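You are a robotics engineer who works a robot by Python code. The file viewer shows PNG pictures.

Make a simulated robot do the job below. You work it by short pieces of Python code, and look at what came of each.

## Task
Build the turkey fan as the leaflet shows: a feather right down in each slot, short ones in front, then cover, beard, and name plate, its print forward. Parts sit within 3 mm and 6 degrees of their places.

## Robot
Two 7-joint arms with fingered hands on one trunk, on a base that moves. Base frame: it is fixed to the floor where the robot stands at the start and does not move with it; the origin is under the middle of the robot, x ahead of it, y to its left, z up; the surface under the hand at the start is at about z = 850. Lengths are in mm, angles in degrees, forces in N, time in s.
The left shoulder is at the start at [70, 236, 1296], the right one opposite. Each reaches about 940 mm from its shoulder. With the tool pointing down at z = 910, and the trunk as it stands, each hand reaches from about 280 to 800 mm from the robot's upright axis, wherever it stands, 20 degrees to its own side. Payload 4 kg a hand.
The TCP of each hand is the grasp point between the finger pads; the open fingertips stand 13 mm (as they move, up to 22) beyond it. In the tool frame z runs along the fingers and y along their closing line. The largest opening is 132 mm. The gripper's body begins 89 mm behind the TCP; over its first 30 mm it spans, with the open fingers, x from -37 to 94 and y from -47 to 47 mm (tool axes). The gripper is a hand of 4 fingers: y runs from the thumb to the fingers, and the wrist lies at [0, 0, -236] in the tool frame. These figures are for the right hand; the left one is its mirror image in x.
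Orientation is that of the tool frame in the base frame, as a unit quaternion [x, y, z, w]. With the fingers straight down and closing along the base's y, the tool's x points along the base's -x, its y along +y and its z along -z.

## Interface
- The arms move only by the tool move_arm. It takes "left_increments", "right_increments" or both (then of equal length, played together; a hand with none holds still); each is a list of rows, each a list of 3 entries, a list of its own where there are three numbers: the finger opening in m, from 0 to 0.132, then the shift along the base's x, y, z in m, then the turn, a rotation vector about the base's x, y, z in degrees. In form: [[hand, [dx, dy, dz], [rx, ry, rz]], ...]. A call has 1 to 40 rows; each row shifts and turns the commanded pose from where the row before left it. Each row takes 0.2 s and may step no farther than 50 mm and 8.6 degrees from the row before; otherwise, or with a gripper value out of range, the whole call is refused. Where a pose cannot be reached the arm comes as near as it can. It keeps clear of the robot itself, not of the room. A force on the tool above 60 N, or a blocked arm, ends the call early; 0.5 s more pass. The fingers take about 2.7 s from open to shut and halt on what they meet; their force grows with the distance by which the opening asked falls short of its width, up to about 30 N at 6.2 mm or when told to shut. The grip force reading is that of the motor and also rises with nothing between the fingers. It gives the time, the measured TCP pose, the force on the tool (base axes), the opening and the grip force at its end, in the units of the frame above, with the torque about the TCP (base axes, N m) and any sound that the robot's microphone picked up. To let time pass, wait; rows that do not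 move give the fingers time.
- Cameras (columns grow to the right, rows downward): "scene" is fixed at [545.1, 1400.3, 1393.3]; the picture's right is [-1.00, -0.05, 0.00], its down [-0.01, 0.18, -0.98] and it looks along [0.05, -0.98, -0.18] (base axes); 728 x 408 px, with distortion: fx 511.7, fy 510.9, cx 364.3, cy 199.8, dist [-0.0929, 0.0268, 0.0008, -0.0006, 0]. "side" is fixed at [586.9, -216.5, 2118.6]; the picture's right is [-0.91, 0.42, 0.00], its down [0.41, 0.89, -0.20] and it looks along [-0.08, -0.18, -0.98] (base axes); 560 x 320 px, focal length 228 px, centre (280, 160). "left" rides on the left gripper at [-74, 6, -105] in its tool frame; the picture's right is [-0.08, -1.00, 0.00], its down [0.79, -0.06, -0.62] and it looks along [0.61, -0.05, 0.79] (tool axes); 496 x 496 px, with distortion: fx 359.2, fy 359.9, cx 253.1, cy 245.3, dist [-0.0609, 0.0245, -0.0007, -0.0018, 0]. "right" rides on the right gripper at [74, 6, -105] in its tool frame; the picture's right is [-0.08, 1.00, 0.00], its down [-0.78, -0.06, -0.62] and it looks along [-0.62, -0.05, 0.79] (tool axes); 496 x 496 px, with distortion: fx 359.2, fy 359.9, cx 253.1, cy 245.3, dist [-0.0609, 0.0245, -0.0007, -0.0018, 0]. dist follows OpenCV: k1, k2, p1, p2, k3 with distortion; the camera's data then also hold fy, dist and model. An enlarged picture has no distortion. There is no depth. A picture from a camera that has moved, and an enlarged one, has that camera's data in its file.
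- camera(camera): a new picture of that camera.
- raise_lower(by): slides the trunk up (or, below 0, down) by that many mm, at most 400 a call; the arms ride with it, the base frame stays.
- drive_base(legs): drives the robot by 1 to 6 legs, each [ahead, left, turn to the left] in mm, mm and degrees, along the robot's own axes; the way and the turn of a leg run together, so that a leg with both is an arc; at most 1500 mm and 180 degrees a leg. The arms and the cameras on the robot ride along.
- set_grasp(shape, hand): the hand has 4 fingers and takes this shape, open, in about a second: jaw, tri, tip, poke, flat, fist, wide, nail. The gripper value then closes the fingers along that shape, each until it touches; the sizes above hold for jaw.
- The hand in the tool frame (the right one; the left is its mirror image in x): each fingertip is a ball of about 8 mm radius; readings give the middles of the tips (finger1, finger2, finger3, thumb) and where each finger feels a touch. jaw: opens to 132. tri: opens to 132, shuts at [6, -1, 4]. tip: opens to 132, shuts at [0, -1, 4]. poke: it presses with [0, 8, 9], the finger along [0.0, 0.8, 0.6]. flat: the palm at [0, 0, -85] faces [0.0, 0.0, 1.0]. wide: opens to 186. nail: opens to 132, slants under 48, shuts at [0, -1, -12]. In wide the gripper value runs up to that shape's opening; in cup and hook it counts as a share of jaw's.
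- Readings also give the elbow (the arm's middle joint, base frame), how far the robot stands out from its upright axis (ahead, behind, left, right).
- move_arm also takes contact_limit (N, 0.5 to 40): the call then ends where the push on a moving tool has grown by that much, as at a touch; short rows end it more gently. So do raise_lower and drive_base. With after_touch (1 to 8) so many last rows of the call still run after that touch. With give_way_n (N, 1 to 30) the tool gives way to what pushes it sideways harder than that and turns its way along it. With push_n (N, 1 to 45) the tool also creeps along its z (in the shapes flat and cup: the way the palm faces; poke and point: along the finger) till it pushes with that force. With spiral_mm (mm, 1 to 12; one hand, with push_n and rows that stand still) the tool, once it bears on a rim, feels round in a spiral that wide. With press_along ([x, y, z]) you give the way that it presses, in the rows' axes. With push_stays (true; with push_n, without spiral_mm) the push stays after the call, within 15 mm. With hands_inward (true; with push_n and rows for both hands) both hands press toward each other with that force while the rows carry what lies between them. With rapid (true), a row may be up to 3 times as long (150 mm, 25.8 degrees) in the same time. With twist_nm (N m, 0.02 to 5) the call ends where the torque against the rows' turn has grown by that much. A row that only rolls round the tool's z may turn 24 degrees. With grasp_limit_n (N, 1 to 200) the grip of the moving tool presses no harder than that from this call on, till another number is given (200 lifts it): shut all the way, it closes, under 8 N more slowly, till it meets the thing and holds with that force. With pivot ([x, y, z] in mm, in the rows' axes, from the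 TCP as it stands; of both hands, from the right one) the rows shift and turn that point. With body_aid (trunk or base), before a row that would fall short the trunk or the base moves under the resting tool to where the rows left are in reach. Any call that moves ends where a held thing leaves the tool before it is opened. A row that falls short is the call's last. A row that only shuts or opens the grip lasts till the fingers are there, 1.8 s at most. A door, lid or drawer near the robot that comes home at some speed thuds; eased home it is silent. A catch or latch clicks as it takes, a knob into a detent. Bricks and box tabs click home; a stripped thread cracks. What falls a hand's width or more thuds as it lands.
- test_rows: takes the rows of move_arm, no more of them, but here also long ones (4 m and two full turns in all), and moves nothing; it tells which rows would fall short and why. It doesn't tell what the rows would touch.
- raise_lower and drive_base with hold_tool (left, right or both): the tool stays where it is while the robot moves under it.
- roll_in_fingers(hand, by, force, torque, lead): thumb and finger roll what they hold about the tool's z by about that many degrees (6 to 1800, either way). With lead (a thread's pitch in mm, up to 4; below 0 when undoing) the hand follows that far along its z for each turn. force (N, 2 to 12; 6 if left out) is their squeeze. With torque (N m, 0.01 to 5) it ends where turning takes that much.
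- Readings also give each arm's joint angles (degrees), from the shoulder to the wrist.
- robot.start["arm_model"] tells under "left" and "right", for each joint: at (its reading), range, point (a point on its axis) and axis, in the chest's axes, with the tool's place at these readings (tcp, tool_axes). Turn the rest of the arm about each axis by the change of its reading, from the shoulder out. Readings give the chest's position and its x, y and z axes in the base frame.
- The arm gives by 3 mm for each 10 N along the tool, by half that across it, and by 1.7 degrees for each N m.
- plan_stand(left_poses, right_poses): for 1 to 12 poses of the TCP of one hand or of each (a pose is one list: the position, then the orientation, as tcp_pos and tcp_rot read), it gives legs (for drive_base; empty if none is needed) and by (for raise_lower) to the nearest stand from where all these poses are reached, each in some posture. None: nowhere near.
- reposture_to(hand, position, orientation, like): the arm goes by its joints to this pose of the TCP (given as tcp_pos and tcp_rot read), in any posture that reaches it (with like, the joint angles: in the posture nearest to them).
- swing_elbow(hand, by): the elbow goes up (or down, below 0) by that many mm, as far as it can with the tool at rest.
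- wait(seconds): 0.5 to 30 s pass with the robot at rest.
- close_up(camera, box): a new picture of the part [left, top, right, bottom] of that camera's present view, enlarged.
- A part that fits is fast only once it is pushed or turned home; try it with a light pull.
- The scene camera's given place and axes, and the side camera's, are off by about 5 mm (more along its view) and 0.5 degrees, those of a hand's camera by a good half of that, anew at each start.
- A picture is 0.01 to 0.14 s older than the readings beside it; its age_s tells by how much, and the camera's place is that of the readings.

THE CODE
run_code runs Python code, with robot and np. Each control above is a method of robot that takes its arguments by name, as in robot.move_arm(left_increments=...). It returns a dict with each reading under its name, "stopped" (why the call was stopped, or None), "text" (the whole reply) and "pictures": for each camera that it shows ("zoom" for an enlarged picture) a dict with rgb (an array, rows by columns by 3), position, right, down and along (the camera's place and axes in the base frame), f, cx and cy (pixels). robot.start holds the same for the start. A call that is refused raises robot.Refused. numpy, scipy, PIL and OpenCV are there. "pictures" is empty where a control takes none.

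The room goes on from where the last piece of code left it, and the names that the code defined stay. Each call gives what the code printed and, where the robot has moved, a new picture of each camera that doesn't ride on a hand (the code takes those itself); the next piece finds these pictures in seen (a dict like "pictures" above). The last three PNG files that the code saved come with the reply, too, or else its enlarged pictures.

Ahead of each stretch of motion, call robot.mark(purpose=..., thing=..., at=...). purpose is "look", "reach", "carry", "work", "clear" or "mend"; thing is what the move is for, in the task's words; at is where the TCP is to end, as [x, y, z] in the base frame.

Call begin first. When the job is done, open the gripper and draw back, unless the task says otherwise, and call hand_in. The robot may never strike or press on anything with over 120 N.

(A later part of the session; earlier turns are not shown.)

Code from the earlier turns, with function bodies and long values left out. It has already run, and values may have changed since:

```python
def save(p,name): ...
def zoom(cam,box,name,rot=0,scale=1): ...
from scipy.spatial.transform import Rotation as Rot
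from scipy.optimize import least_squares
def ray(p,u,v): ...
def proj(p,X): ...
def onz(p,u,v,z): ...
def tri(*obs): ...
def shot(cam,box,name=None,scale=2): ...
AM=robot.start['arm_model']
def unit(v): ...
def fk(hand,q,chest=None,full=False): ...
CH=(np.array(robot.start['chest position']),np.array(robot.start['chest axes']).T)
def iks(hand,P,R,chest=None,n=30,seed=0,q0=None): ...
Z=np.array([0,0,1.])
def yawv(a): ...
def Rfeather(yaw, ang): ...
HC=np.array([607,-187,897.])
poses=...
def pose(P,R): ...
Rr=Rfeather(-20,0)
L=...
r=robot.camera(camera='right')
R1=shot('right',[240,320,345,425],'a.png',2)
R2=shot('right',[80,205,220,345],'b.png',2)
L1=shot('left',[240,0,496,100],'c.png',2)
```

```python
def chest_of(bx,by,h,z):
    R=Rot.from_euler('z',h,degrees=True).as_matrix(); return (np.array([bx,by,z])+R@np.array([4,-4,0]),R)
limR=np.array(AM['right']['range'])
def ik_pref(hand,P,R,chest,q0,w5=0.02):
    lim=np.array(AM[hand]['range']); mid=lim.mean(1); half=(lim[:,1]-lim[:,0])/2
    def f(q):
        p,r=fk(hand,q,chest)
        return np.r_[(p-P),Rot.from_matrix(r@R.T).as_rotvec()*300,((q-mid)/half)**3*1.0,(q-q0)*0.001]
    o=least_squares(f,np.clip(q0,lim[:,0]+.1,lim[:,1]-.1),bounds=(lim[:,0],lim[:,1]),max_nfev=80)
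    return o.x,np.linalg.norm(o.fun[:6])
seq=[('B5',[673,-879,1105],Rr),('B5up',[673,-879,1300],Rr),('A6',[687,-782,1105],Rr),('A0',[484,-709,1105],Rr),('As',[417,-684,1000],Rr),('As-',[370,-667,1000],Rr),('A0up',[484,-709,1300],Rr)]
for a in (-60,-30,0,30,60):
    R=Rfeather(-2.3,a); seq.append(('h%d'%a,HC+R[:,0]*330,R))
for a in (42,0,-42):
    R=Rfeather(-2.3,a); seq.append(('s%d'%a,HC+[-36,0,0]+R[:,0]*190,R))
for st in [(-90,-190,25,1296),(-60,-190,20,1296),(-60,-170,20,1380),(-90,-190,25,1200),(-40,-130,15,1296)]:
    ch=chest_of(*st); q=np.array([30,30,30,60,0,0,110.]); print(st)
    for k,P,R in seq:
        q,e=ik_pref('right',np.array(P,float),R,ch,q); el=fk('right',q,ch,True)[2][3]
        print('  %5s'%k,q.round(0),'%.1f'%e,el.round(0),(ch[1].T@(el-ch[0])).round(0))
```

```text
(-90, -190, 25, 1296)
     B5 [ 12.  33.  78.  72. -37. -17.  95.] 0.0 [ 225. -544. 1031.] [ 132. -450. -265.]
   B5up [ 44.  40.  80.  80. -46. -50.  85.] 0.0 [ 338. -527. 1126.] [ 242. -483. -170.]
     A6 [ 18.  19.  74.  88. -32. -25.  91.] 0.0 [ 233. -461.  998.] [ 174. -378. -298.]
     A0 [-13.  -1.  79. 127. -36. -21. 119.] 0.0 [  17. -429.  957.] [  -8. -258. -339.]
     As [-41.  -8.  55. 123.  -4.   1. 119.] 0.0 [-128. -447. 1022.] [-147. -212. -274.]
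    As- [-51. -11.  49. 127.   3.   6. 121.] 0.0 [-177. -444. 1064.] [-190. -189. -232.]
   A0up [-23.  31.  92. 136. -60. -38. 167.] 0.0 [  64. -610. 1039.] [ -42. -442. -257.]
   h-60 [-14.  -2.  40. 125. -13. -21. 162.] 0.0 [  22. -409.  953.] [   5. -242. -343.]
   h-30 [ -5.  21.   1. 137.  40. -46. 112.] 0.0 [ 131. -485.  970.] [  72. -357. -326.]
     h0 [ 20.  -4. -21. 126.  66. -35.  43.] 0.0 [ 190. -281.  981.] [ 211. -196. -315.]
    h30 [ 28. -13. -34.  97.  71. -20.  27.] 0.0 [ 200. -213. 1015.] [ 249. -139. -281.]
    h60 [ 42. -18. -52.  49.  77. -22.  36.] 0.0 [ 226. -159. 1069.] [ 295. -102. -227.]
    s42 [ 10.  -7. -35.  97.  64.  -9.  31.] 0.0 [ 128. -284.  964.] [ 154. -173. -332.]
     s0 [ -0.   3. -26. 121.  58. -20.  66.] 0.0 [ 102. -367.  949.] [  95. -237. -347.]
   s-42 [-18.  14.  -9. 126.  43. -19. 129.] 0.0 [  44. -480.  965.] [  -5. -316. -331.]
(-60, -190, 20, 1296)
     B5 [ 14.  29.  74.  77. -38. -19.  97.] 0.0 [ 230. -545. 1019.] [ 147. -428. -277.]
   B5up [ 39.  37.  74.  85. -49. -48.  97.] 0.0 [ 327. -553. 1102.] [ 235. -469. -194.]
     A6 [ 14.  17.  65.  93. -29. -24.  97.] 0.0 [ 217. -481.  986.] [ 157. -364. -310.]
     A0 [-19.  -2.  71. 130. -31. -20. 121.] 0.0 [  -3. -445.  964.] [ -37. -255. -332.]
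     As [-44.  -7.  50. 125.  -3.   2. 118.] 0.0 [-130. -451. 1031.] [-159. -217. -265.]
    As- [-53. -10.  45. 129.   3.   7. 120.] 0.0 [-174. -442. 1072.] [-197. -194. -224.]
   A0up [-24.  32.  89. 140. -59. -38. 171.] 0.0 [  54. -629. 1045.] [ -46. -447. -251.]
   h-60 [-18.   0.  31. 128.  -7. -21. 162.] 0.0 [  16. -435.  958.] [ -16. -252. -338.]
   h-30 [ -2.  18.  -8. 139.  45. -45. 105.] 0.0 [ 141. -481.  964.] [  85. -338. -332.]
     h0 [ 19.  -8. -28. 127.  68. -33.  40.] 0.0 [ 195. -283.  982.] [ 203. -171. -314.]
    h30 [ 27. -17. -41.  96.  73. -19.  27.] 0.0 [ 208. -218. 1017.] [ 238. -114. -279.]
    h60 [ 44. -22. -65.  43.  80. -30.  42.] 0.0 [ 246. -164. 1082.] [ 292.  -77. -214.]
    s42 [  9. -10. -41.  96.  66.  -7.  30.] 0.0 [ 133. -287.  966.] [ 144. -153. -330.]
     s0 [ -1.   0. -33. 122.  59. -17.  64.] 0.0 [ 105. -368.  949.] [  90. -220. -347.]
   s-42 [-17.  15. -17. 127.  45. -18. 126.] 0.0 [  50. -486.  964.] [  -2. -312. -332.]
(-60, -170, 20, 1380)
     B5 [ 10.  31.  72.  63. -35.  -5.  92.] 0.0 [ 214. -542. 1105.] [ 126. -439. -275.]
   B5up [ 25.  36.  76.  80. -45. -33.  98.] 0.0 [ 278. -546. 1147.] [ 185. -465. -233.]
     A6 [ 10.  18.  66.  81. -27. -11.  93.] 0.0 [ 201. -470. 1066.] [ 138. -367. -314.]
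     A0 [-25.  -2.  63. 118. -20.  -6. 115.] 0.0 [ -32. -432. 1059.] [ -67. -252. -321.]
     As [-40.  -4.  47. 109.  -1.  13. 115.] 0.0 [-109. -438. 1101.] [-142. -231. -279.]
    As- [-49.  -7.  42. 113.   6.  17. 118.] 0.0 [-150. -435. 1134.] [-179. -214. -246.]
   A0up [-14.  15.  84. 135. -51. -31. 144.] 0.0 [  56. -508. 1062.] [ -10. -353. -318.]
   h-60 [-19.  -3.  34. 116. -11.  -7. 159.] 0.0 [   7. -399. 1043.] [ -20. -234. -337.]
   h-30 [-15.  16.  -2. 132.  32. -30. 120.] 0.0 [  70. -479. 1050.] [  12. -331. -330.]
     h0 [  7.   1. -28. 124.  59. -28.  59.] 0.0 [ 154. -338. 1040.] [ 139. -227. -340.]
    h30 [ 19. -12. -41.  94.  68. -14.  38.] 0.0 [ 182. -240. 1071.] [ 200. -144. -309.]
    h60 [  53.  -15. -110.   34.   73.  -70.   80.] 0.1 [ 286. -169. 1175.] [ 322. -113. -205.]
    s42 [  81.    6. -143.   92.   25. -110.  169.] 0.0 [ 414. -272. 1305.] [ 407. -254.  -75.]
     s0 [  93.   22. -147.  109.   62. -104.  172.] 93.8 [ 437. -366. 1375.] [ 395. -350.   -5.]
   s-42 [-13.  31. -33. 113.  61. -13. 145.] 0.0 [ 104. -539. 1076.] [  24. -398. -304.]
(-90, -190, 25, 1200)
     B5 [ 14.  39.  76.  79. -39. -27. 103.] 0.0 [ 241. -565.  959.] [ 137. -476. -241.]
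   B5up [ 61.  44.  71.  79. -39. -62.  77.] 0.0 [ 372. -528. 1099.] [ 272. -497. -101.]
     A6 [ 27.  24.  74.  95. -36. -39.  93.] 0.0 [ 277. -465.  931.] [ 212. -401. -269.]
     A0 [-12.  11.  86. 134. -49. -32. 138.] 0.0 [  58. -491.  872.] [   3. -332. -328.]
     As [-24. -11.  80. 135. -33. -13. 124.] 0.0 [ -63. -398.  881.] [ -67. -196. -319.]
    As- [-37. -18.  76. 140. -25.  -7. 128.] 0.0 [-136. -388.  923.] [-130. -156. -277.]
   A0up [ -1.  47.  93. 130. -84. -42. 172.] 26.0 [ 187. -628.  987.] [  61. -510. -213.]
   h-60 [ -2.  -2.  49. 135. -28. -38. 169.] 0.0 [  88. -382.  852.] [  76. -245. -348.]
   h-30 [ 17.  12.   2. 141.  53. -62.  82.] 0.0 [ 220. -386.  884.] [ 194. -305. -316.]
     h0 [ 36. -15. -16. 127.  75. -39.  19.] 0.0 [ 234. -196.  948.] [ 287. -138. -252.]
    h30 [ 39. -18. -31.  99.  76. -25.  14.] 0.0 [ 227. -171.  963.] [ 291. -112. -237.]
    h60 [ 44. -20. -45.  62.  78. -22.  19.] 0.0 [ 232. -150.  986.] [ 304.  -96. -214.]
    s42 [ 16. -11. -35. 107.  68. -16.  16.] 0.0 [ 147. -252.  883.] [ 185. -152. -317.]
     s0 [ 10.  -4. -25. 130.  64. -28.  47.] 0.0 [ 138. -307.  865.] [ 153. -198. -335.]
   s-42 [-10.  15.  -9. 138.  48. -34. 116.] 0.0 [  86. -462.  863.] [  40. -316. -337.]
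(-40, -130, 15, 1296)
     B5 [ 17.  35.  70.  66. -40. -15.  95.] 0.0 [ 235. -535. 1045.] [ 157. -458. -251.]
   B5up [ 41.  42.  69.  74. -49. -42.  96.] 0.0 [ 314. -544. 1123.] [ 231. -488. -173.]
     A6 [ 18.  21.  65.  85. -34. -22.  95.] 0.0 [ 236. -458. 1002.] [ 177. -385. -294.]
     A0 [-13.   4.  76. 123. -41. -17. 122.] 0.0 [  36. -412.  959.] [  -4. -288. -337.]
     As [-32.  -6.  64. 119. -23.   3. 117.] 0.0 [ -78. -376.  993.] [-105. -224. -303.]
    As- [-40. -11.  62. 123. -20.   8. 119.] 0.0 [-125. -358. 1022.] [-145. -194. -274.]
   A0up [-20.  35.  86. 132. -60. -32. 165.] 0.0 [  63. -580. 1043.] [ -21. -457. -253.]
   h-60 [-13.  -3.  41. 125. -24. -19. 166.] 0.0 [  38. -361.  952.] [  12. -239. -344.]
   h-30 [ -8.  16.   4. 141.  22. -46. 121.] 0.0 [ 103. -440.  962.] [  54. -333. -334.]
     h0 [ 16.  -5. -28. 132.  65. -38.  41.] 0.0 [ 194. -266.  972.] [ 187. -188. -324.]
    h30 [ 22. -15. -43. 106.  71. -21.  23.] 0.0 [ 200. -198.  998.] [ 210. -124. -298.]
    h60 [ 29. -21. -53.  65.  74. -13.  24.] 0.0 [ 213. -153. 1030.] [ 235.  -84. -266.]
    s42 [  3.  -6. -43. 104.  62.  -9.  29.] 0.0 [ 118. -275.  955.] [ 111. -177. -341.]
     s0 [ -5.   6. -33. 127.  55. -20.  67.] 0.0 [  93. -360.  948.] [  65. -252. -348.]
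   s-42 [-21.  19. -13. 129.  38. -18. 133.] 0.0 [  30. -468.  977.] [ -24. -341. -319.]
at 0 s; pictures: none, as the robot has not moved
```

```python
st=(-80,-150,28,1296)
ch=chest_of(*st); q=np.array([30,30,30,60,0,0,110.])
for k,P,R in seq:
    q,e=ik_pref('right',np.array(P,float),R,ch,q); el=fk('right',q,ch,True)[2][3]
    print('  %5s'%k,q.round(0),'%.1f'%e,el.round(0),(ch[1].T@(el-ch[0])).round(0))
q0=np.array(AM['right']['at'])
for tgt in ([380,-670,1180],[400,-600,1250]):
    q1,e=ik_pref('right',np.array(tgt,float),Rr,ch,np.array([-13,0,79,127,-36,-21,119.])); print(tgt,q1.round(0),e)
    for s in np.linspace(0,1,9):
        P,R,pts=fk('right',q0+(q1-q0)*s,ch,True); print('    ',P.round(0),R[:,2].round(1),pts[5].round(0),pts[3].round(0))
print('cart',onz(robot.start['pictures']['side'],470,80,0),onz(robot.start['pictures']['side'],400,50,0),onz(robot.start['pictures']['side'],490,140,0),onz(robot.start['pictures']['side'],500,250,0))
```

```text
B5 [  4.  40.  85.  63. -39. -11.  98.] 0.0 [ 229. -537. 1053.] [  87. -483. -243.]
   B5up [ 45.  49.  88.  72. -49. -51.  80.] 0.0 [ 355. -508. 1153.] [ 212. -517. -143.]
     A6 [ 26.  24.  90.  82. -44. -29.  82.] 0.0 [ 292. -416. 1024.] [ 200. -406. -272.]
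     A0 [-12.   2.  91. 121. -45. -17. 122.] 0.0 [  51. -402.  959.] [  -7. -280. -337.]
     As [-14. -13.  93. 116. -43.   0. 111.] 0.0 [  -5. -327.  962.] [ -20. -187. -334.]
    As- [-10. -18. 105. 120. -54.   3. 110.] 0.0 [  -1. -289.  963.] [   1. -156. -333.]
   A0up [-26.  30. 102. 130. -61. -30. 163.] 0.0 [  71. -564. 1042.] [ -65. -433. -254.]
   h-60 [ -9.  -7.  60. 125. -32. -19. 166.] 0.0 [  54. -330.  950.] [  30. -218. -346.]
   h-30 [ -8.   3.  28. 141.   5. -46. 124.] 0.0 [  91. -369.  950.] [  44. -269. -346.]
     h0 [ 15.  -2. -14. 135.  64. -39.  41.] 0.0 [ 190. -255.  969.] [ 185. -216. -327.]
    h30 [ 22. -10. -29. 109.  69. -21.  21.] 0.0 [ 192. -188.  992.] [ 218. -157. -304.]
    h60 [ 28. -15. -38.  71.  72. -10.  20.] 0.0 [ 202. -147. 1018.] [ 246. -126. -278.]
    s42 [  3.  -3. -30. 107.  62.  -9.  28.] 0.0 [ 117. -273.  953.] [ 112. -197. -343.]
     s0 [ -8.   7. -19. 129.  55. -21.  68.] 0.0 [  94. -362.  950.] [  51. -265. -346.]
   s-42 [-27.  15.   1. 130.  37. -18. 136.] 0.0 [  27. -467.  984.] [ -58. -326. -312.]
[380, -670, 1180] [-24.  -4. 106. 141. -54. -11. 147.] 0.010229492753070727
     [ 315. -539. 1219.] [ 0.  0. -1.] [ 314. -540. 1455.] [ 284. -237. 1575.]
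     [ 279. -603. 1185.] [-0.3 -0.3 -0.9] [ 354. -526. 1396.] [ 360. -196. 1481.]
     [ 234. -665. 1199.] [-0.6 -0.6 -0.6] [ 367. -522. 1332.] [ 401. -175. 1362.]
     [ 210. -710. 1255.] [-0.6 -0.8 -0.1] [ 359. -527. 1274.] [ 402. -174. 1235.]
     [ 229. -725. 1322.] [-0.4 -0.8  0.4] [ 334. -536. 1227.] [ 361. -195. 1116.]
     [ 286. -712. 1364.] [-0.1 -0.7  0.7] [ 298. -549. 1193.] [ 286. -234. 1021.]
     [ 355. -686. 1350.] [ 0.4 -0.5  0.7] [ 255. -563. 1174.] [ 186. -287.  962.]
     [ 397. -666. 1278.] [ 0.8 -0.4  0.5] [ 208. -576. 1169.] [  73. -346.  949.]
     [ 380. -670. 1180.] [ 0.9 -0.3  0. ] [ 158. -589. 1180.] [ -36. -402.  982.]
[400, -600, 1250] [ -6.  15. 116. 144. -84. -17. 159.] 49.95454918286274
     [ 315. -539. 1219.] [ 0.  0. -1.] [ 314. -540. 1455.] [ 284. -237. 1575.]
     [ 264. -613. 1178.] [-0.3 -0.3 -0.9] [ 342. -541. 1389.] [ 360. -213. 1492.]
     [ 197. -682. 1201.] [-0.6 -0.6 -0.6] [ 342. -548. 1331.] [ 408. -204. 1388.]
     [ 157. -725. 1280.] [-0.7 -0.7 -0. ] [ 324. -558. 1289.] [ 423. -212. 1276.]
     [ 173. -730. 1379.] [-0.5 -0.7  0.5] [ 298. -566. 1263.] [ 405. -237. 1166.]
     [ 245. -700. 1445.] [-0.1 -0.5  0.8] [ 271. -571. 1248.] [ 357. -278. 1073.]
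     [ 342. -658. 1438.] [ 0.4 -0.4  0.8] [ 246. -573. 1240.] [ 286. -331. 1005.]
     [ 412. -630. 1358.] [ 0.8 -0.2  0.5] [ 218. -575. 1234.] [ 200. -391.  970.]
     [ 414. -638. 1240.] [ 1.  -0.3  0. ] [ 186. -577. 1234.] [ 110. -452.  971.]
cart [-1700.79  -532.73     0.  ] [-1231.82 -1132.94     0.  ] [-1513.13    80.99     0.  ] [-1003.92   951.72     0.  ]
at 0 s; pictures: none, as the robot has not moved
```

```python
ST=dict(robot.start)
def upd(r):
    for k,v in r.items():
        if k not in('pictures','text'): ST[k]=v
    return r
def cur(h): return np.array(ST[h+'_tcp_pos'],float),Rot.from_quat(ST[h+'_tcp_rot']).as_matrix()
def show(r,h='right',more=()):
    upd(r); P,R=cur(h)
    print('stop:',r.get('stopped'),'| t',r.get('clock'),'| P',P,'x',R[:,0].round(3).tolist(),'z',R[:,2].round(3).tolist(),'| F',r.get(h+'_wrist_force'),'T',r.get(h+'_ft_torque'),'| w',r.get(h+'_grip_width'),'g',r.get(h+'_gripper_force'),'| q',r.get(h+'_joint angles'))
    known=('clock','left_','right_','trunk','robot x','stands out','chest')
    for l in r['text'].split('\n'):
        if not l.startswith(known) or 'touch' in l or 'mean' in l or any(m in l for m in more): print('   >',l)
def rows_path(P0,R0,g0,wps,v=40,w=7.5,acc=14,blend=40,vend=None):
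    """wps: list of (P,R,opening mm[,vmax]); corners are rounded; returns rows"""
    pts=[np.r_[P0,0,0,0,g0,v]]
    for wp in wps:
        pts.append(np.r_[np.array(wp[0],float),Rot.from_matrix(wp[1]@R0.T).as_rotvec(degrees=True),wp[2],wp[3] if len(wp)>3 else v])
    pts=np.array(pts); k=v/w
    def dist(a,b): return max(np.linalg.norm(a[:3]-b[:3]),np.linalg.norm(a[3:6]-b[3:6])*k,1e-6)
    dense=[pts[0].copy()]; dense[0][7]=pts[1][7]
    def line(a,b,vm):
        n=max(2,int(dist(a,b)/0.5))
        for s in np.linspace(0,1,n+1)[1:]: x=a+(b-a)*s; x[7]=vm; dense.append(x)
    last=pts[0]
    bl=blend if hasattr(blend,'__len__') else [blend]*len(pts)
    for i in range(1,len(pts)-1):
        d0=dist(pts[i-1],pts[i]); d1=dist(pts[i],pts[i+1]); b=min(bl[i-1],d0*.5,d1*.5)
        a=pts[i]+(pts[i-1]-pts[i])*b/d0; c=pts[i]+(pts[i+1]-pts[i])*b/d1
        line(last,a,pts[i][7])
        for s in np.linspace(0,1,max(3,int(4*b)))[1:]:
            x=(1-s)**2*a+2*s*(1-s)*pts[i]+s*s*c; x[7]=pts[i][7]*(1-s)+pts[i+1][7]*s; dense.append(x)
        last=c
    line(last,pts[-1],pts[-1][7]); D=np.array(dense)
    ds=np.array([dist(D[i],D[i+1]) for i in range(len(D)-1)]); vv=D[:,7].copy(); vv[0]=acc*.3; vv[-1]=min(vv[-1],acc*.3 if vend is None else vend)
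    for i in range(len(ds)): vv[i+1]=min(vv[i+1],np.sqrt(vv[i]**2+2*acc*ds[i]))
    for i in range(len(ds)-1,-1,-1): vv[i]=min(vv[i],np.sqrt(vv[i+1]**2+2*acc*ds[i]))
    t=np.r_[0,np.cumsum(ds/((vv[1:]+vv[:-1])/2))]; n=max(1,int(np.ceil(t[-1])))
    S=np.stack([np.interp(np.linspace(0,t[-1],n+1),t,D[:,j]) for j in range(7)],1); rows=[]
    for i in range(n):
        dr=(Rot.from_rotvec(S[i+1,3:6],degrees=True)*Rot.from_rotvec(S[i,3:6],degrees=True).inv()).as_rotvec(degrees=True)
        rows.append([round(float(S[i+1,6])/1000,5),[float(x) for x in (S[i+1,:3]-S[i,:3])/1000],[float(x) for x in dr]])
    return rows
G={'left':132.,'right':132.}
def plan(h,wps,**k):
    P,R=cur(h); return rows_path(P,R,G[h],wps,**k)
def run(h,rows,quiet=False,**k):
    r=upd(robot.move_arm(**{h+'_increments':rows},**k)); G[h]=rows[-1][0]*1000
    if not quiet: show(r,h)
    return r
def test(h,rows): r=robot.test_rows(**{h+'_increments':rows}); print(len(rows),'rows:',r['text']); return r
def Rz(a): return Rot.from_euler('z',a,degrees=True).as_matrix()
P,R=cur('left')
rowsL=plan('left',[([480,200,1250],Rz(99)@R,132)])
test('left',rowsL)
st=(-120,-140,28,1296); ch=chest_of(*st); q=np.array([30,30,30,60,0,0,110.])
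for k,P,R in seq:
    q,e=ik_pref('right',np.array(P,float),R,ch,q); el=fk('right',q,ch,True)[2][3]
    print('  %5s'%k,q.round(0),'%.1f'%e,el.round(0),(ch[1].T@(el-ch[0])).round(0))
Prel=Rz(-28)@(np.array([400,-678,1150.])-[-120,-140,0]); Rrel=Rfeather(-48,0)
q1,e=ik_pref('right',Prel,Rrel,CH,np.array([-13,0,79,127,-36,-21,119.])); print(Prel,q1,e)
for s in np.linspace(0,1,9):
    P,R,pts=fk('right',q0+(q1-q0)*s,CH,True); print('    ',P.round(0),R[:,2].round(1),pts[5].round(0),pts[3].round(0))
```

```text
16 rows: every row is in reach
left fingertips at the last pose, as now bent (base frame): [[402.0, 212.0, 1246.0], [406.0, 189.0, 1246.0], [409.0, 166.0, 1246.0], [554.0, 212.0, 1247.0]]
     B5 [  9.  47.  80.  51. -36.  -8.  93.] 0.0 [ 218. -540. 1084.] [ 106. -508. -212.]
   B5up [ 47.  52.  83.  62. -40. -46.  73.] 0.0 [ 317. -508. 1169.] [ 209. -526. -127.]
     A6 [ 22.  29.  82.  73. -36. -23.  84.] 0.0 [ 248. -438. 1033.] [ 181. -432. -263.]
     A0 [ -9.   7.  88. 116. -42. -19. 118.] 0.0 [  45. -404.  959.] [  18. -307. -337.]
     As [-17.  -8.  85. 113. -35.  -2. 111.] 0.0 [ -42. -349.  963.] [ -33. -218. -333.]
    As- [-13. -14.  95. 118. -45.   0. 110.] 0.0 [ -44. -306.  962.] [ -15. -178. -334.]
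   A0up [-18.  33.  96. 124. -60. -35. 155.] 0.0 [  80. -550. 1038.] [ -20. -452. -258.]
   h-60 [  5.  -7.  67. 118. -40. -23. 159.] 0.0 [  84. -287.  950.] [ 108. -221. -346.]
   h-30 [ -1.   2.  33. 134.  -4. -45. 125.] 0.0 [  90. -333.  950.] [  90. -265. -346.]
     h0 [ 17.   5. -10. 129.  59. -43.  51.] 0.0 [ 182. -275.  975.] [ 200. -257. -321.]
    h30 [ 25.  -6. -26. 105.  66. -25.  27.] 0.0 [ 184. -191.  998.] [ 240. -183. -298.]
    h60 [ 33. -11. -38.  67.  69. -14.  25.] 0.0 [ 193. -145. 1027.] [ 270. -147. -269.]
    s42 [  7.  -0. -27. 103.  60. -13.  33.] 0.0 [ 109. -269.  956.] [ 138. -218. -340.]
     s0 [ -4.  10. -15. 124.  52. -25.  74.] 0.0 [  88. -360.  952.] [  76. -288. -344.]
   s-42 [-22.  12.   8. 125.  28. -20. 138.] 0.0 [   6. -429.  970.] [ -28. -311. -326.]
[ 206.56 -719.15 1150.  ] [-17.28   0.99  96.93 131.67 -49.46 -17.61 134.63] 0.0053706393712482335
     [ 164. -528. 1217.] [ 0. -0. -1.] [ 164. -527. 1454.] [ 280. -246. 1574.]
     [ 105. -577. 1191.] [-0.4 -0.2 -0.9] [ 202. -538. 1403.] [ 363. -250. 1484.]
     [  43. -622. 1211.] [-0.7 -0.3 -0.6] [ 220. -547. 1348.] [ 409. -253. 1372.]
     [  12. -661. 1267.] [-0.9 -0.5 -0.1] [ 220. -552. 1296.] [ 415. -257. 1251.]
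     [  31. -691. 1331.] [-0.7 -0.6  0.3] [ 206. -555. 1249.] [ 378. -260. 1135.]
     [  94. -712. 1364.] [-0.4 -0.7  0.7] [ 181. -556. 1209.] [ 304. -264. 1039.]
     [ 171. -723. 1340.] [ 0.1 -0.7  0.7] [ 145. -554. 1177.] [ 201. -267.  974.]
     [ 221. -725. 1260.] [ 0.5 -0.7  0.4] [ 101. -550. 1156.] [  83. -270.  949.]
     [ 207. -719. 1150.] [ 0.7 -0.7  0. ] [  48. -544. 1150.] [ -37. -273.  966.]
at 0 s; pictures: scene, side
```

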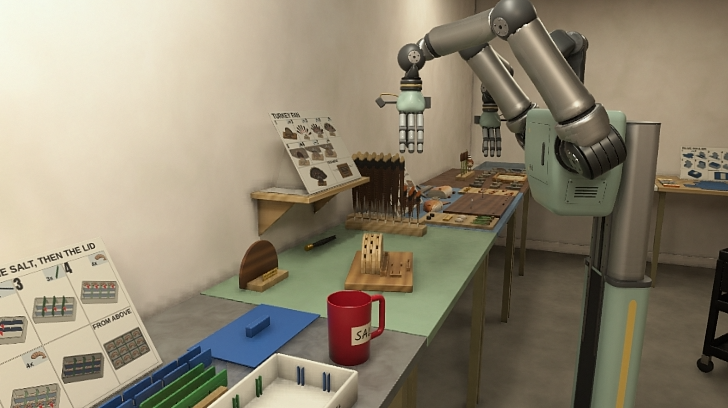

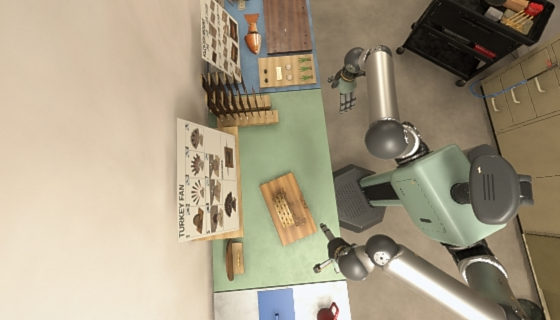

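```python
LOG={}
def keep(name,p,h=None):
    p=dict(p)
    if h: p['tcp']=cur(h); p['hand']=h
    LOG[name]=p; return p
R3=keep('R3',shot('right',[350,225,460,335],'a.png',2),'right'); R1=keep('R1',R1,'right'); R2=keep('R2',R2,'right'); L1=keep('L1',L1,'left')
R0=keep('R0',robot.camera(camera='right')['pictures']['right'],'right')
L2=keep('L2',shot('left',[245,0,345,100],None,2),'left'); L3=keep('L3',shot('left',[345,0,445,100],None,2),'left')
robot.mark(purpose='clear',thing='left hand, away from the place of the fan',at=[480,200,1250])
r=run('left',rowsL)
p=robot.camera(camera='left')['pictures']['left']; save(p,'b.png')
```

```text
stop: None | t 4.2 | P [ 479.   199.6 1250.9] x [0.158, -0.987, 0.003] z [-0.003, -0.003, -1.0] | F [0.5, -0.3, 0.1] T [-0.01, 0.03, -0.02] | w 131.7 g 0.0 | q [151.1, 29.8, -128.2, 105.1, -76.2, 48.3, -17.6]
   > left joints allow a turn about the tool's z of: [160.0, -190.0]
at 4 s; pictures: scene, side, a.png, b.png
```

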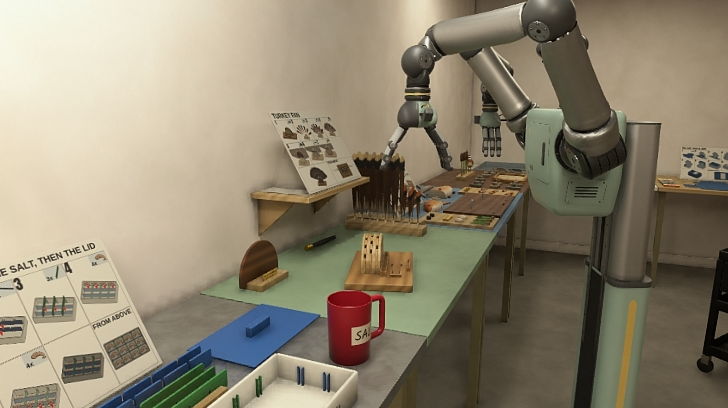

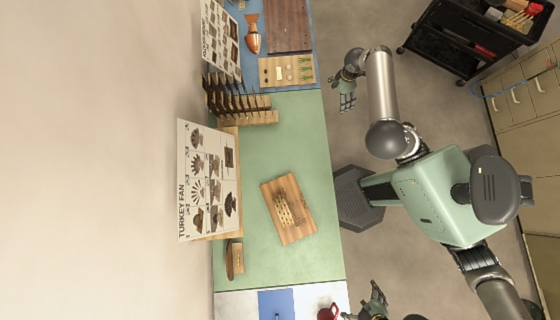

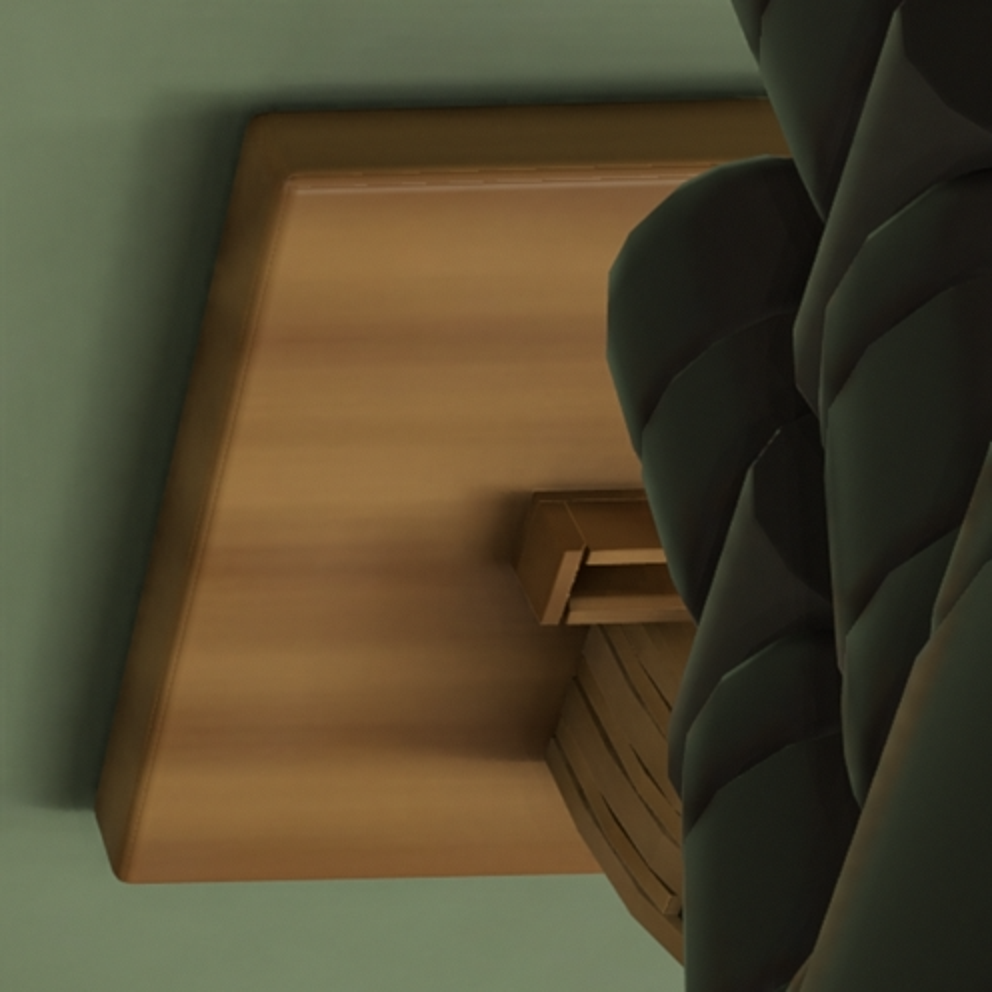

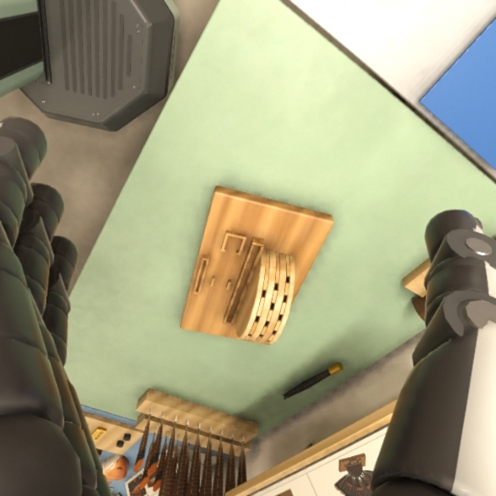

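```python
L4=keep('L4',shot('left',[220,245,325,350],'a.png',2),'left')
L5=keep('L5',shot('left',[170,178,345,353],'b.png',2),'left')
L6=keep('L6',shot('left',[265,335,360,430],None,2),'left')
L7=keep('L7',shot('left',[130,380,260,496],None,2),'left')
zoom('scene',[365,95,475,180],'c.png',0,2)
```

```text
at 4 s; pictures: a.png, b.png, c.png
```

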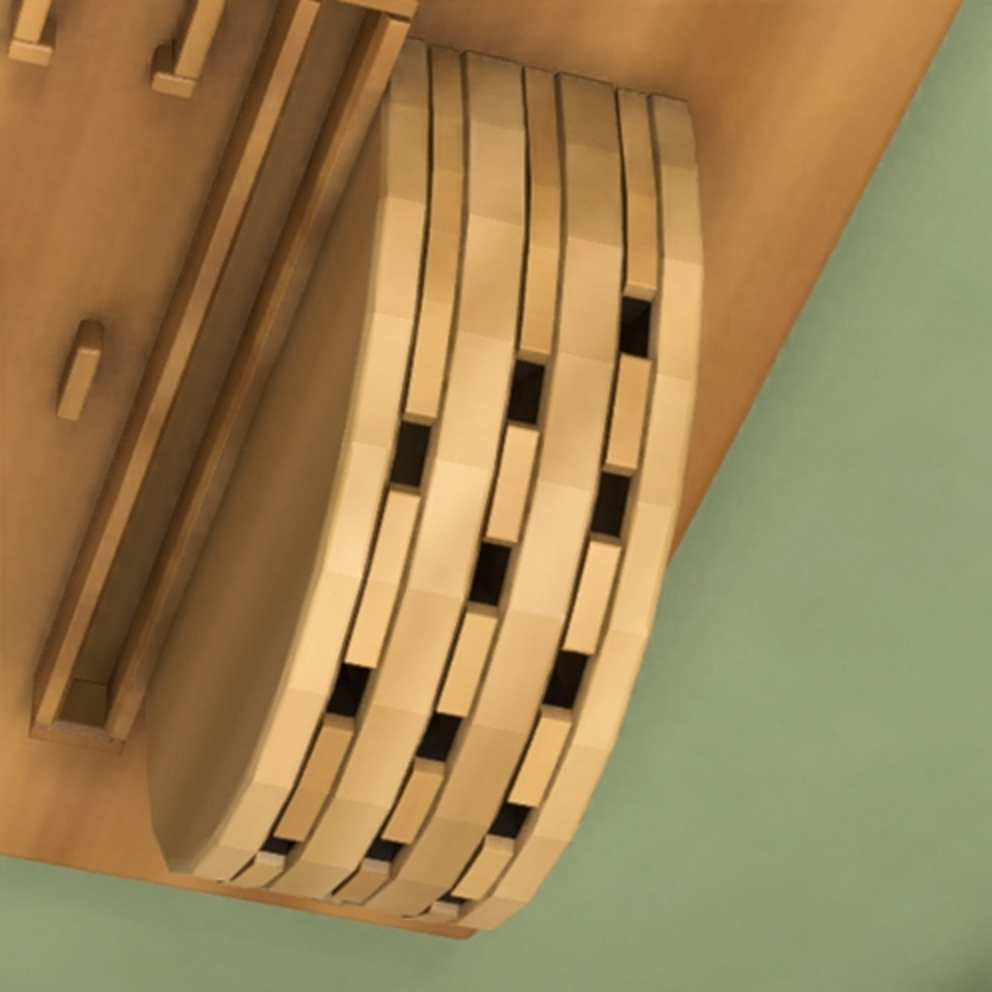

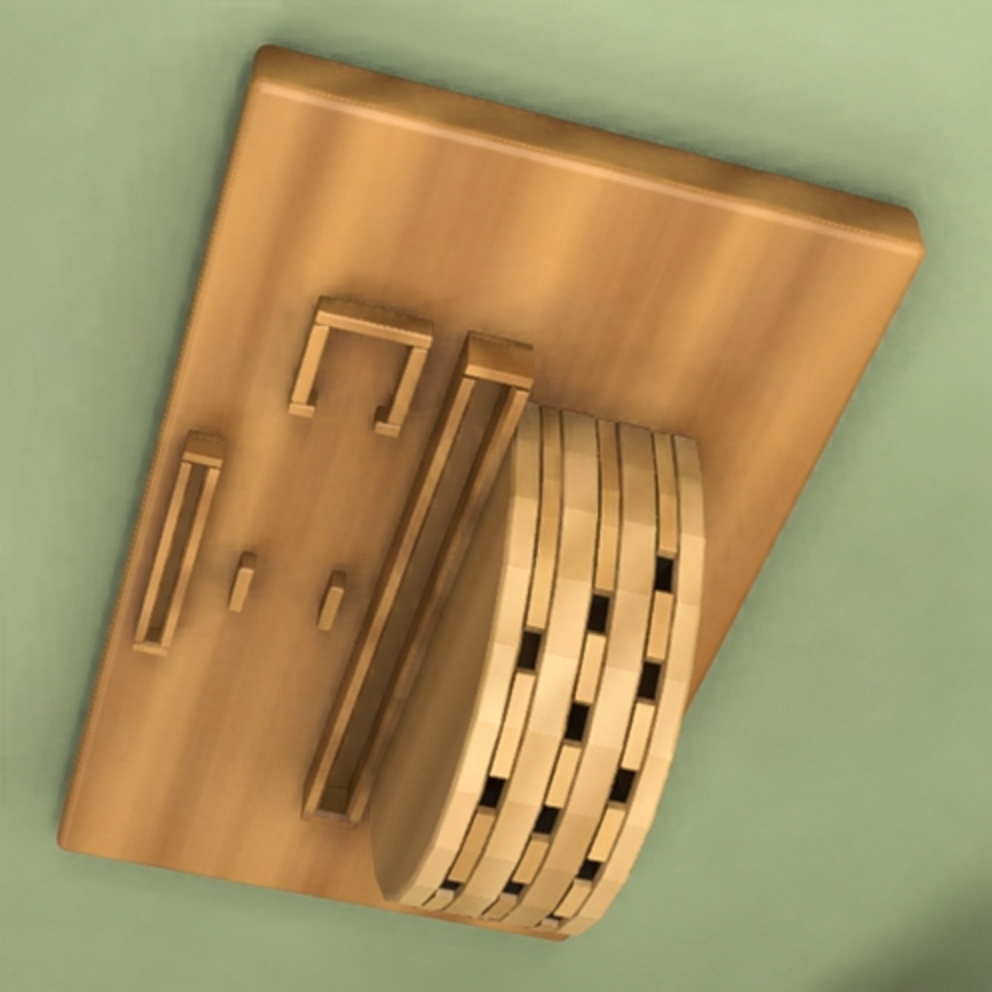

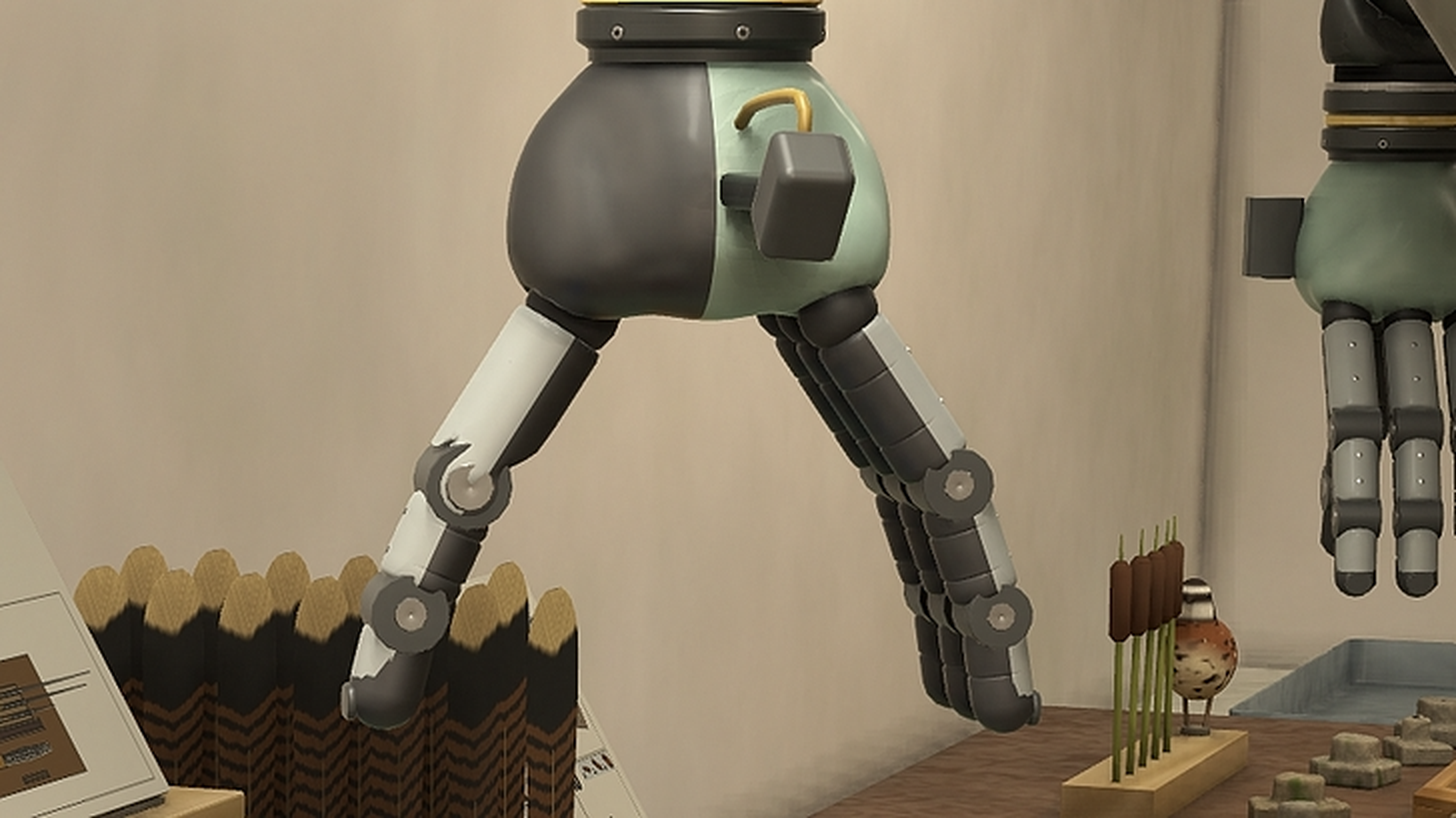

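```python
robot.mark(purpose='reach',thing='first long feather',at=[400,-678,1150])
try:
    r=robot.reposture_to(hand='right',position=[float(x) for x in Prel],orientation=pose(Prel,Rrel)[3:],like=[float(x) for x in q1]); show(r,'right',('elbow','robot x'))
except robot.Refused as e: print('refused',e)
```

```text
stop: None | t 8.6 | P [ 210.3 -719.2 1146.5] x [0.002, -0.002, 1.0] z [0.669, -0.743, -0.003] | F [0.3, 0.8, 0.1] T [0.03, -0.05, 0.02] | w 131.9 g 0.1 | q [104.7, 34.8, 117.0, 132.5, -5.9, -115.6, -31.7]
   > left_elbow: [236.1, 384.5, 1562.0]
   > right_elbow: [333.8, -457.9, 1349.6]
   > robot x, y, heading: [-1.5, 1.6, 0.0]
at 9 s; pictures: scene, side
```

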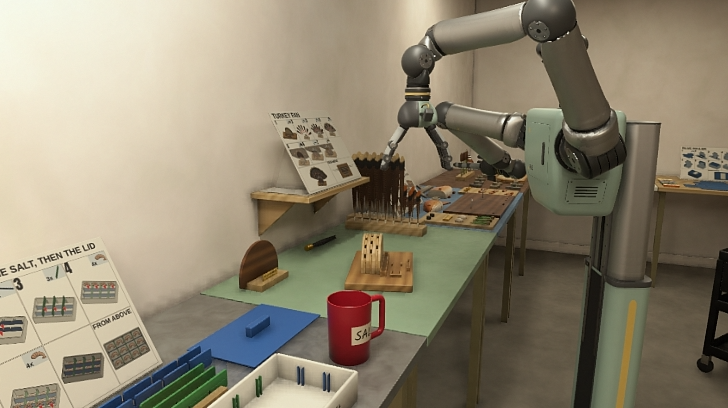

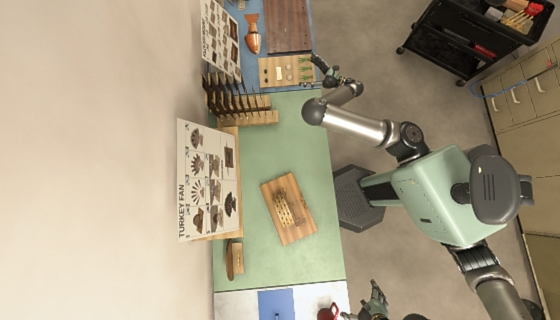

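```python
def chest_now(): return (np.array(ST['chest position'],float),np.array(ST['chest axes'],float).T)
def swivel(hand,q,ch,P,R,el_target):
    lim=np.array(AM[hand]['range'])
    def f(x):
        p,r,pts=fk(hand,x,ch,True)
        return np.r_[(p-P),Rot.from_matrix(r@R.T).as_rotvec()*300,(pts[3]-el_target)*0.02]
    o=least_squares(f,q,max_nfev=60); return o.x
ch=chest_now(); q=np.array(ST['right_joint angles']); P,R,pts=fk('right',q,ch,True)
sh=pts[1]; ax=unit(pts[5]-sh); e0=pts[3]
for sgn in (1,-1):
    qq=q.copy(); print(sgn)
    for a in range(0,190,15):
        et=sh+Rot.from_rotvec(ax*np.radians(a*sgn)).apply(e0-sh); qq=swivel('right',qq,ch,P,R,et); print('  ',a,qq.round(0),fk('right',qq,ch,True)[2][3].round(0))
```

```text
1
   0 [ 105.   35.  117.  132.   -6. -116.  -32.] [ 334. -456. 1351.]
   15 [ 120.   42.  119.  132.  -29. -117.  -26.] [ 285. -487. 1405.]
   30 [ 137.   49.  118.  131.  -50. -118.  -21.] [ 223. -515. 1437.]
   45 [ 155.   55.  113.  130.  -69. -121.  -17.] [ 156. -536. 1450.]
   60 [ 176.   60.  104.  129.  -86. -125.  -15.] [  89. -550. 1445.]
   75 [ 200.   62.   92.  128. -101. -129.  -14.] [  24. -555. 1427.]
   90 [ 224.   61.   79.  127. -115. -133.  -14.] [ -34. -553. 1395.]
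   105 [ 245.   57.   70.  126. -127. -137.  -15.] [ -82. -544. 1354.]
   120 [ 263.   53.   64.  125. -139. -141.  -18.] [-118. -529. 1306.]
   135 [ 278.   48.   61.  124. -150. -144.  -21.] [-140. -510. 1253.]
   150 [ 291.   42.   61.  123. -161. -146.  -25.] [-148. -489. 1197.]
   165 [ 303.   37.   62.  123. -172. -147.  -30.] [-141. -467. 1143.]
   180 [ 314.   32.   64.  123. -183. -147.  -34.] [-121. -445. 1093.]
-1
   0 [ 105.   35.  117.  132.   -6. -116.  -32.] [ 334. -456. 1351.]
   15 [  89.   29.  113.  132.   18. -116.  -38.] [ 361. -428. 1280.]
   30 [  75.   24.  109.  132.   40. -117.  -43.] [ 361. -406. 1206.]
   45 [  61.   22.  104.  131.   60. -120.  -48.] [ 339. -391. 1138.]
   60 [  48.   20.  100.  130.   78. -123.  -51.] [ 302. -381. 1080.]
   75 [  35.   19.   95.  129.   94. -127.  -52.] [ 252. -375. 1034.]
   90 [  23.   18.   90.  127.  108. -131.  -53.] [ 194. -373. 1001.]
   105 [  11.   19.   85.  126.  121. -135.  -52.] [ 132. -375.  983.]
   120 [  -1.   20.   81.  125.  133. -139.  -50.] [  69. -382.  980.]
   135 [ -13.   22.   76.  124.  145. -142.  -47.] [   9. -392.  991.]
   150 [ -24.   25.   72.  124.  156. -145.  -43.] [ -44. -407. 1015.]
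   165 [ -35.   28.   68.  123.  167. -147.  -39.] [ -88. -425. 1049.]
   180 [ -46.   32.   64.  123.  177. -147.  -34.] [-121. -445. 1093.]
at 9 s; pictures: none, as the robot has not moved
```

```python
qa=np.array(ST['right_joint angles'])
def pathinfo(qa,qb,ch,verbose=False,hand='right'):
    Ps=[]; 
    for s in np.linspace(0,1,21):
        P,R,pts=fk(hand,qa+(qb-qa)*s,ch,True); Ps.append(P)
        if verbose and int(round(s*20))%2==0: print('    ',P.round(0),R[:,2].round(1),pts[5].round(0),pts[3].round(0))
    Ps=np.array(Ps); d=Ps[-1]-Ps[0]; L=max(np.linalg.norm(d),1e-6); t=np.clip((Ps-Ps[0])@d/L**2,0,1)
    return np.linalg.norm(Ps-Ps[0]-t[:,None]*d,axis=1).max(), min(Ps[0,2],Ps[-1,2])-Ps[:,2].min()
for zt in (1130,1150,1200):
  for dd in (0,-40):
    Pt=Rz(-28)@(np.array([400,-678,zt])+dd*yawv(-20)-[-120,-140,0])
    q1,e=ik_pref('right',Pt,Rrel,CH,np.array([-13,0,79,127,-36,-21,119.])); print(Pt,q1.round(0),round(e,1),pathinfo(qa,q1,CH,zt==1150 and dd==0))
```

```text
[ 206.56 -719.15 1130.  ] [-16.  -1.  96. 130. -48. -16. 131.] 0.0 (np.float64(161.6930504986154), np.float64(11.568143881848755))
[ 179.79 -689.43 1130.  ] [-18.  -7. 101. 134. -51. -12. 133.] 0.0 (np.float64(158.52577960978363), np.float64(18.967075965250842))
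     [ 207. -720. 1148.] [ 0.7 -0.7 -0. ] [  48. -544. 1149.] [ 334. -457. 1350.]
     [ 167. -742. 1123.] [ 0.6 -0.8 -0.2] [  33. -554. 1173.] [ 351. -442. 1295.]
     [ 123. -763. 1118.] [ 0.4 -0.9 -0.3] [  27. -561. 1196.] [ 356. -425. 1234.]
     [  86. -781. 1133.] [ 0.2 -0.9 -0.4] [  30. -567. 1215.] [ 347. -408. 1172.]
     [  65. -796. 1161.] [ 0.1 -1.  -0.3] [  40. -571. 1228.] [ 323. -390. 1112.]
     [  64. -805. 1193.] [ 0.  -1.  -0.2] [  53. -572. 1232.] [ 285. -372. 1057.]
     [  82. -807. 1220.] [ 0.1 -1.  -0. ] [  65. -571. 1227.] [ 234. -353. 1011.]
     [ 115. -800. 1231.] [ 0.2 -1.   0.1] [  73. -568. 1214.] [ 174. -333.  977.]
     [ 154. -783. 1223.] [ 0.3 -0.9  0.1] [  74. -562. 1194.] [ 106. -314.  957.]
     [ 187. -756. 1194.] [ 0.5 -0.9  0.1] [  66. -554. 1172.] [  34. -294.  953.]
     [ 207. -719. 1150.] [ 0.7 -0.7  0. ] [  48. -544. 1150.] [ -37. -273.  966.]
[ 206.56 -719.15 1150.  ] [-17.   1.  97. 132. -49. -18. 135.] 0.0 (np.float64(172.24694198287574), np.float64(30.086816717084048))
[ 179.79 -689.43 1150.  ] [-20.  -4. 102. 136. -52. -13. 138.] 0.0 (np.float64(165.1612139259585), np.float64(37.215453122770214))
[ 206.56 -719.15 1200.  ] [-21.   8.  99. 135. -53. -21. 146.] 0.0 (np.float64(194.1547296371927), np.float64(32.05124382336794))
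[ 179.79 -689.43 1200.  ] [-25.   2. 104. 140. -53. -16. 150.] 0.0 (np.float64(187.24329335101768), np.float64(38.2016252985286))
at 9 s; pictures: none, as the robot has not moved
```

```python
Pt=Rz(-28)@(np.array([400,-678,1128.])-[-120,-140,0])
q1,e=ik_pref('right',Pt,Rrel,CH,np.array([-13,0,79,127,-36,-21,119.]))
robot.mark(purpose='mend',thing='right arm posture, for the first long feather',at=[float(x) for x in Pt])
try:
    r=robot.reposture_to(hand='right',position=[float(x) for x in Pt],orientation=pose(Pt,Rrel)[3:],like=[float(x) for x in q1]); show(r,'right',('elbow','robot x'))
except robot.Refused as e: print('refused',e)
```

```text
refused it found no way there; nothing moved
at 9 s; pictures: scene, side
```

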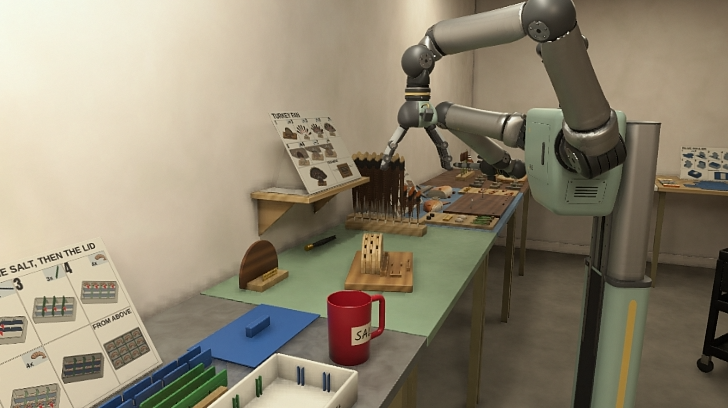

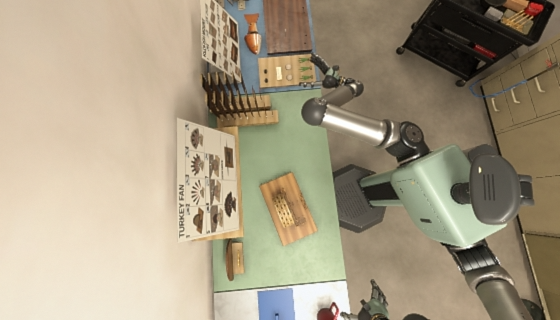

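```python
def to_start(P,R,st): # world pose at stand st -> the same pose relative to the present stand
    return Rz(-st[2])@(np.array(P,float)-[st[0],st[1],0]),Rz(-st[2])@R
def longrows(h,poses,g=132):
    P,R=cur(h); rows=[]
    for Pn,Rn in poses:
        rows.append([g/1000,[float(x) for x in (np.array(Pn)-P)/1000],[float(x) for x in Rot.from_matrix(Rn@R.T).as_rotvec(degrees=True)]]); P,R=np.array(Pn),Rn
    return rows
d={k:(P,R) for k,P,R in seq}
r=test('right',longrows('right',[to_start(*d[k],st) for k in ('A0','A0up','h0','h30','h60')])); print(r.keys())
r=test('right',longrows('right',[to_start(*d[k],st) for k in ('A0','B5','B5up','A0up','h-30','h-60')]))
r=test('right',longrows('right',[to_start(*d[k],st) for k in ('A0','As')]))
S5=shot('side',[370,120,540,270],'a.png',2)
C6=shot('scene',[500,80,680,260],'b.png',2)
```

```text
5 rows: right hand would fall short: row 3, 4, 5 (row 3: joint 3, 5 at its end (1 is at the shoulder); short by 132.0 mm and 4.0 degrees; another posture of the arm reaches the last pose; with body_aid the robot looks for a place from which the rows are in reach)
right fingertips at the last pose, as now bent (base frame): [[757.0, -153.0, 1140.0], [747.0, -170.0, 1128.0], [737.0, -187.0, 1117.0], [785.0, -105.0, 999.0]]
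dict_keys(['stopped', 'text', 'right hand would fall short', 'right fingertips at the last pose, as now bent (base frame)', 'pictures'])
6 rows: every row is in reach
right fingertips at the last pose, as now bent (base frame): [[449.0, -681.0, 1011.0], [459.0, -664.0, 1000.0], [469.0, -646.0, 989.0], [496.0, -599.0, 1129.0]]
2 rows: every row is in reach
right fingertips at the last pose, as now bent (base frame): [[165.0, -785.0, 1025.0], [165.0, -785.0, 1002.0], [165.0, -785.0, 979.0], [275.0, -685.0, 1002.0]]
at 9 s; pictures: scene, side, a.png, b.png
```

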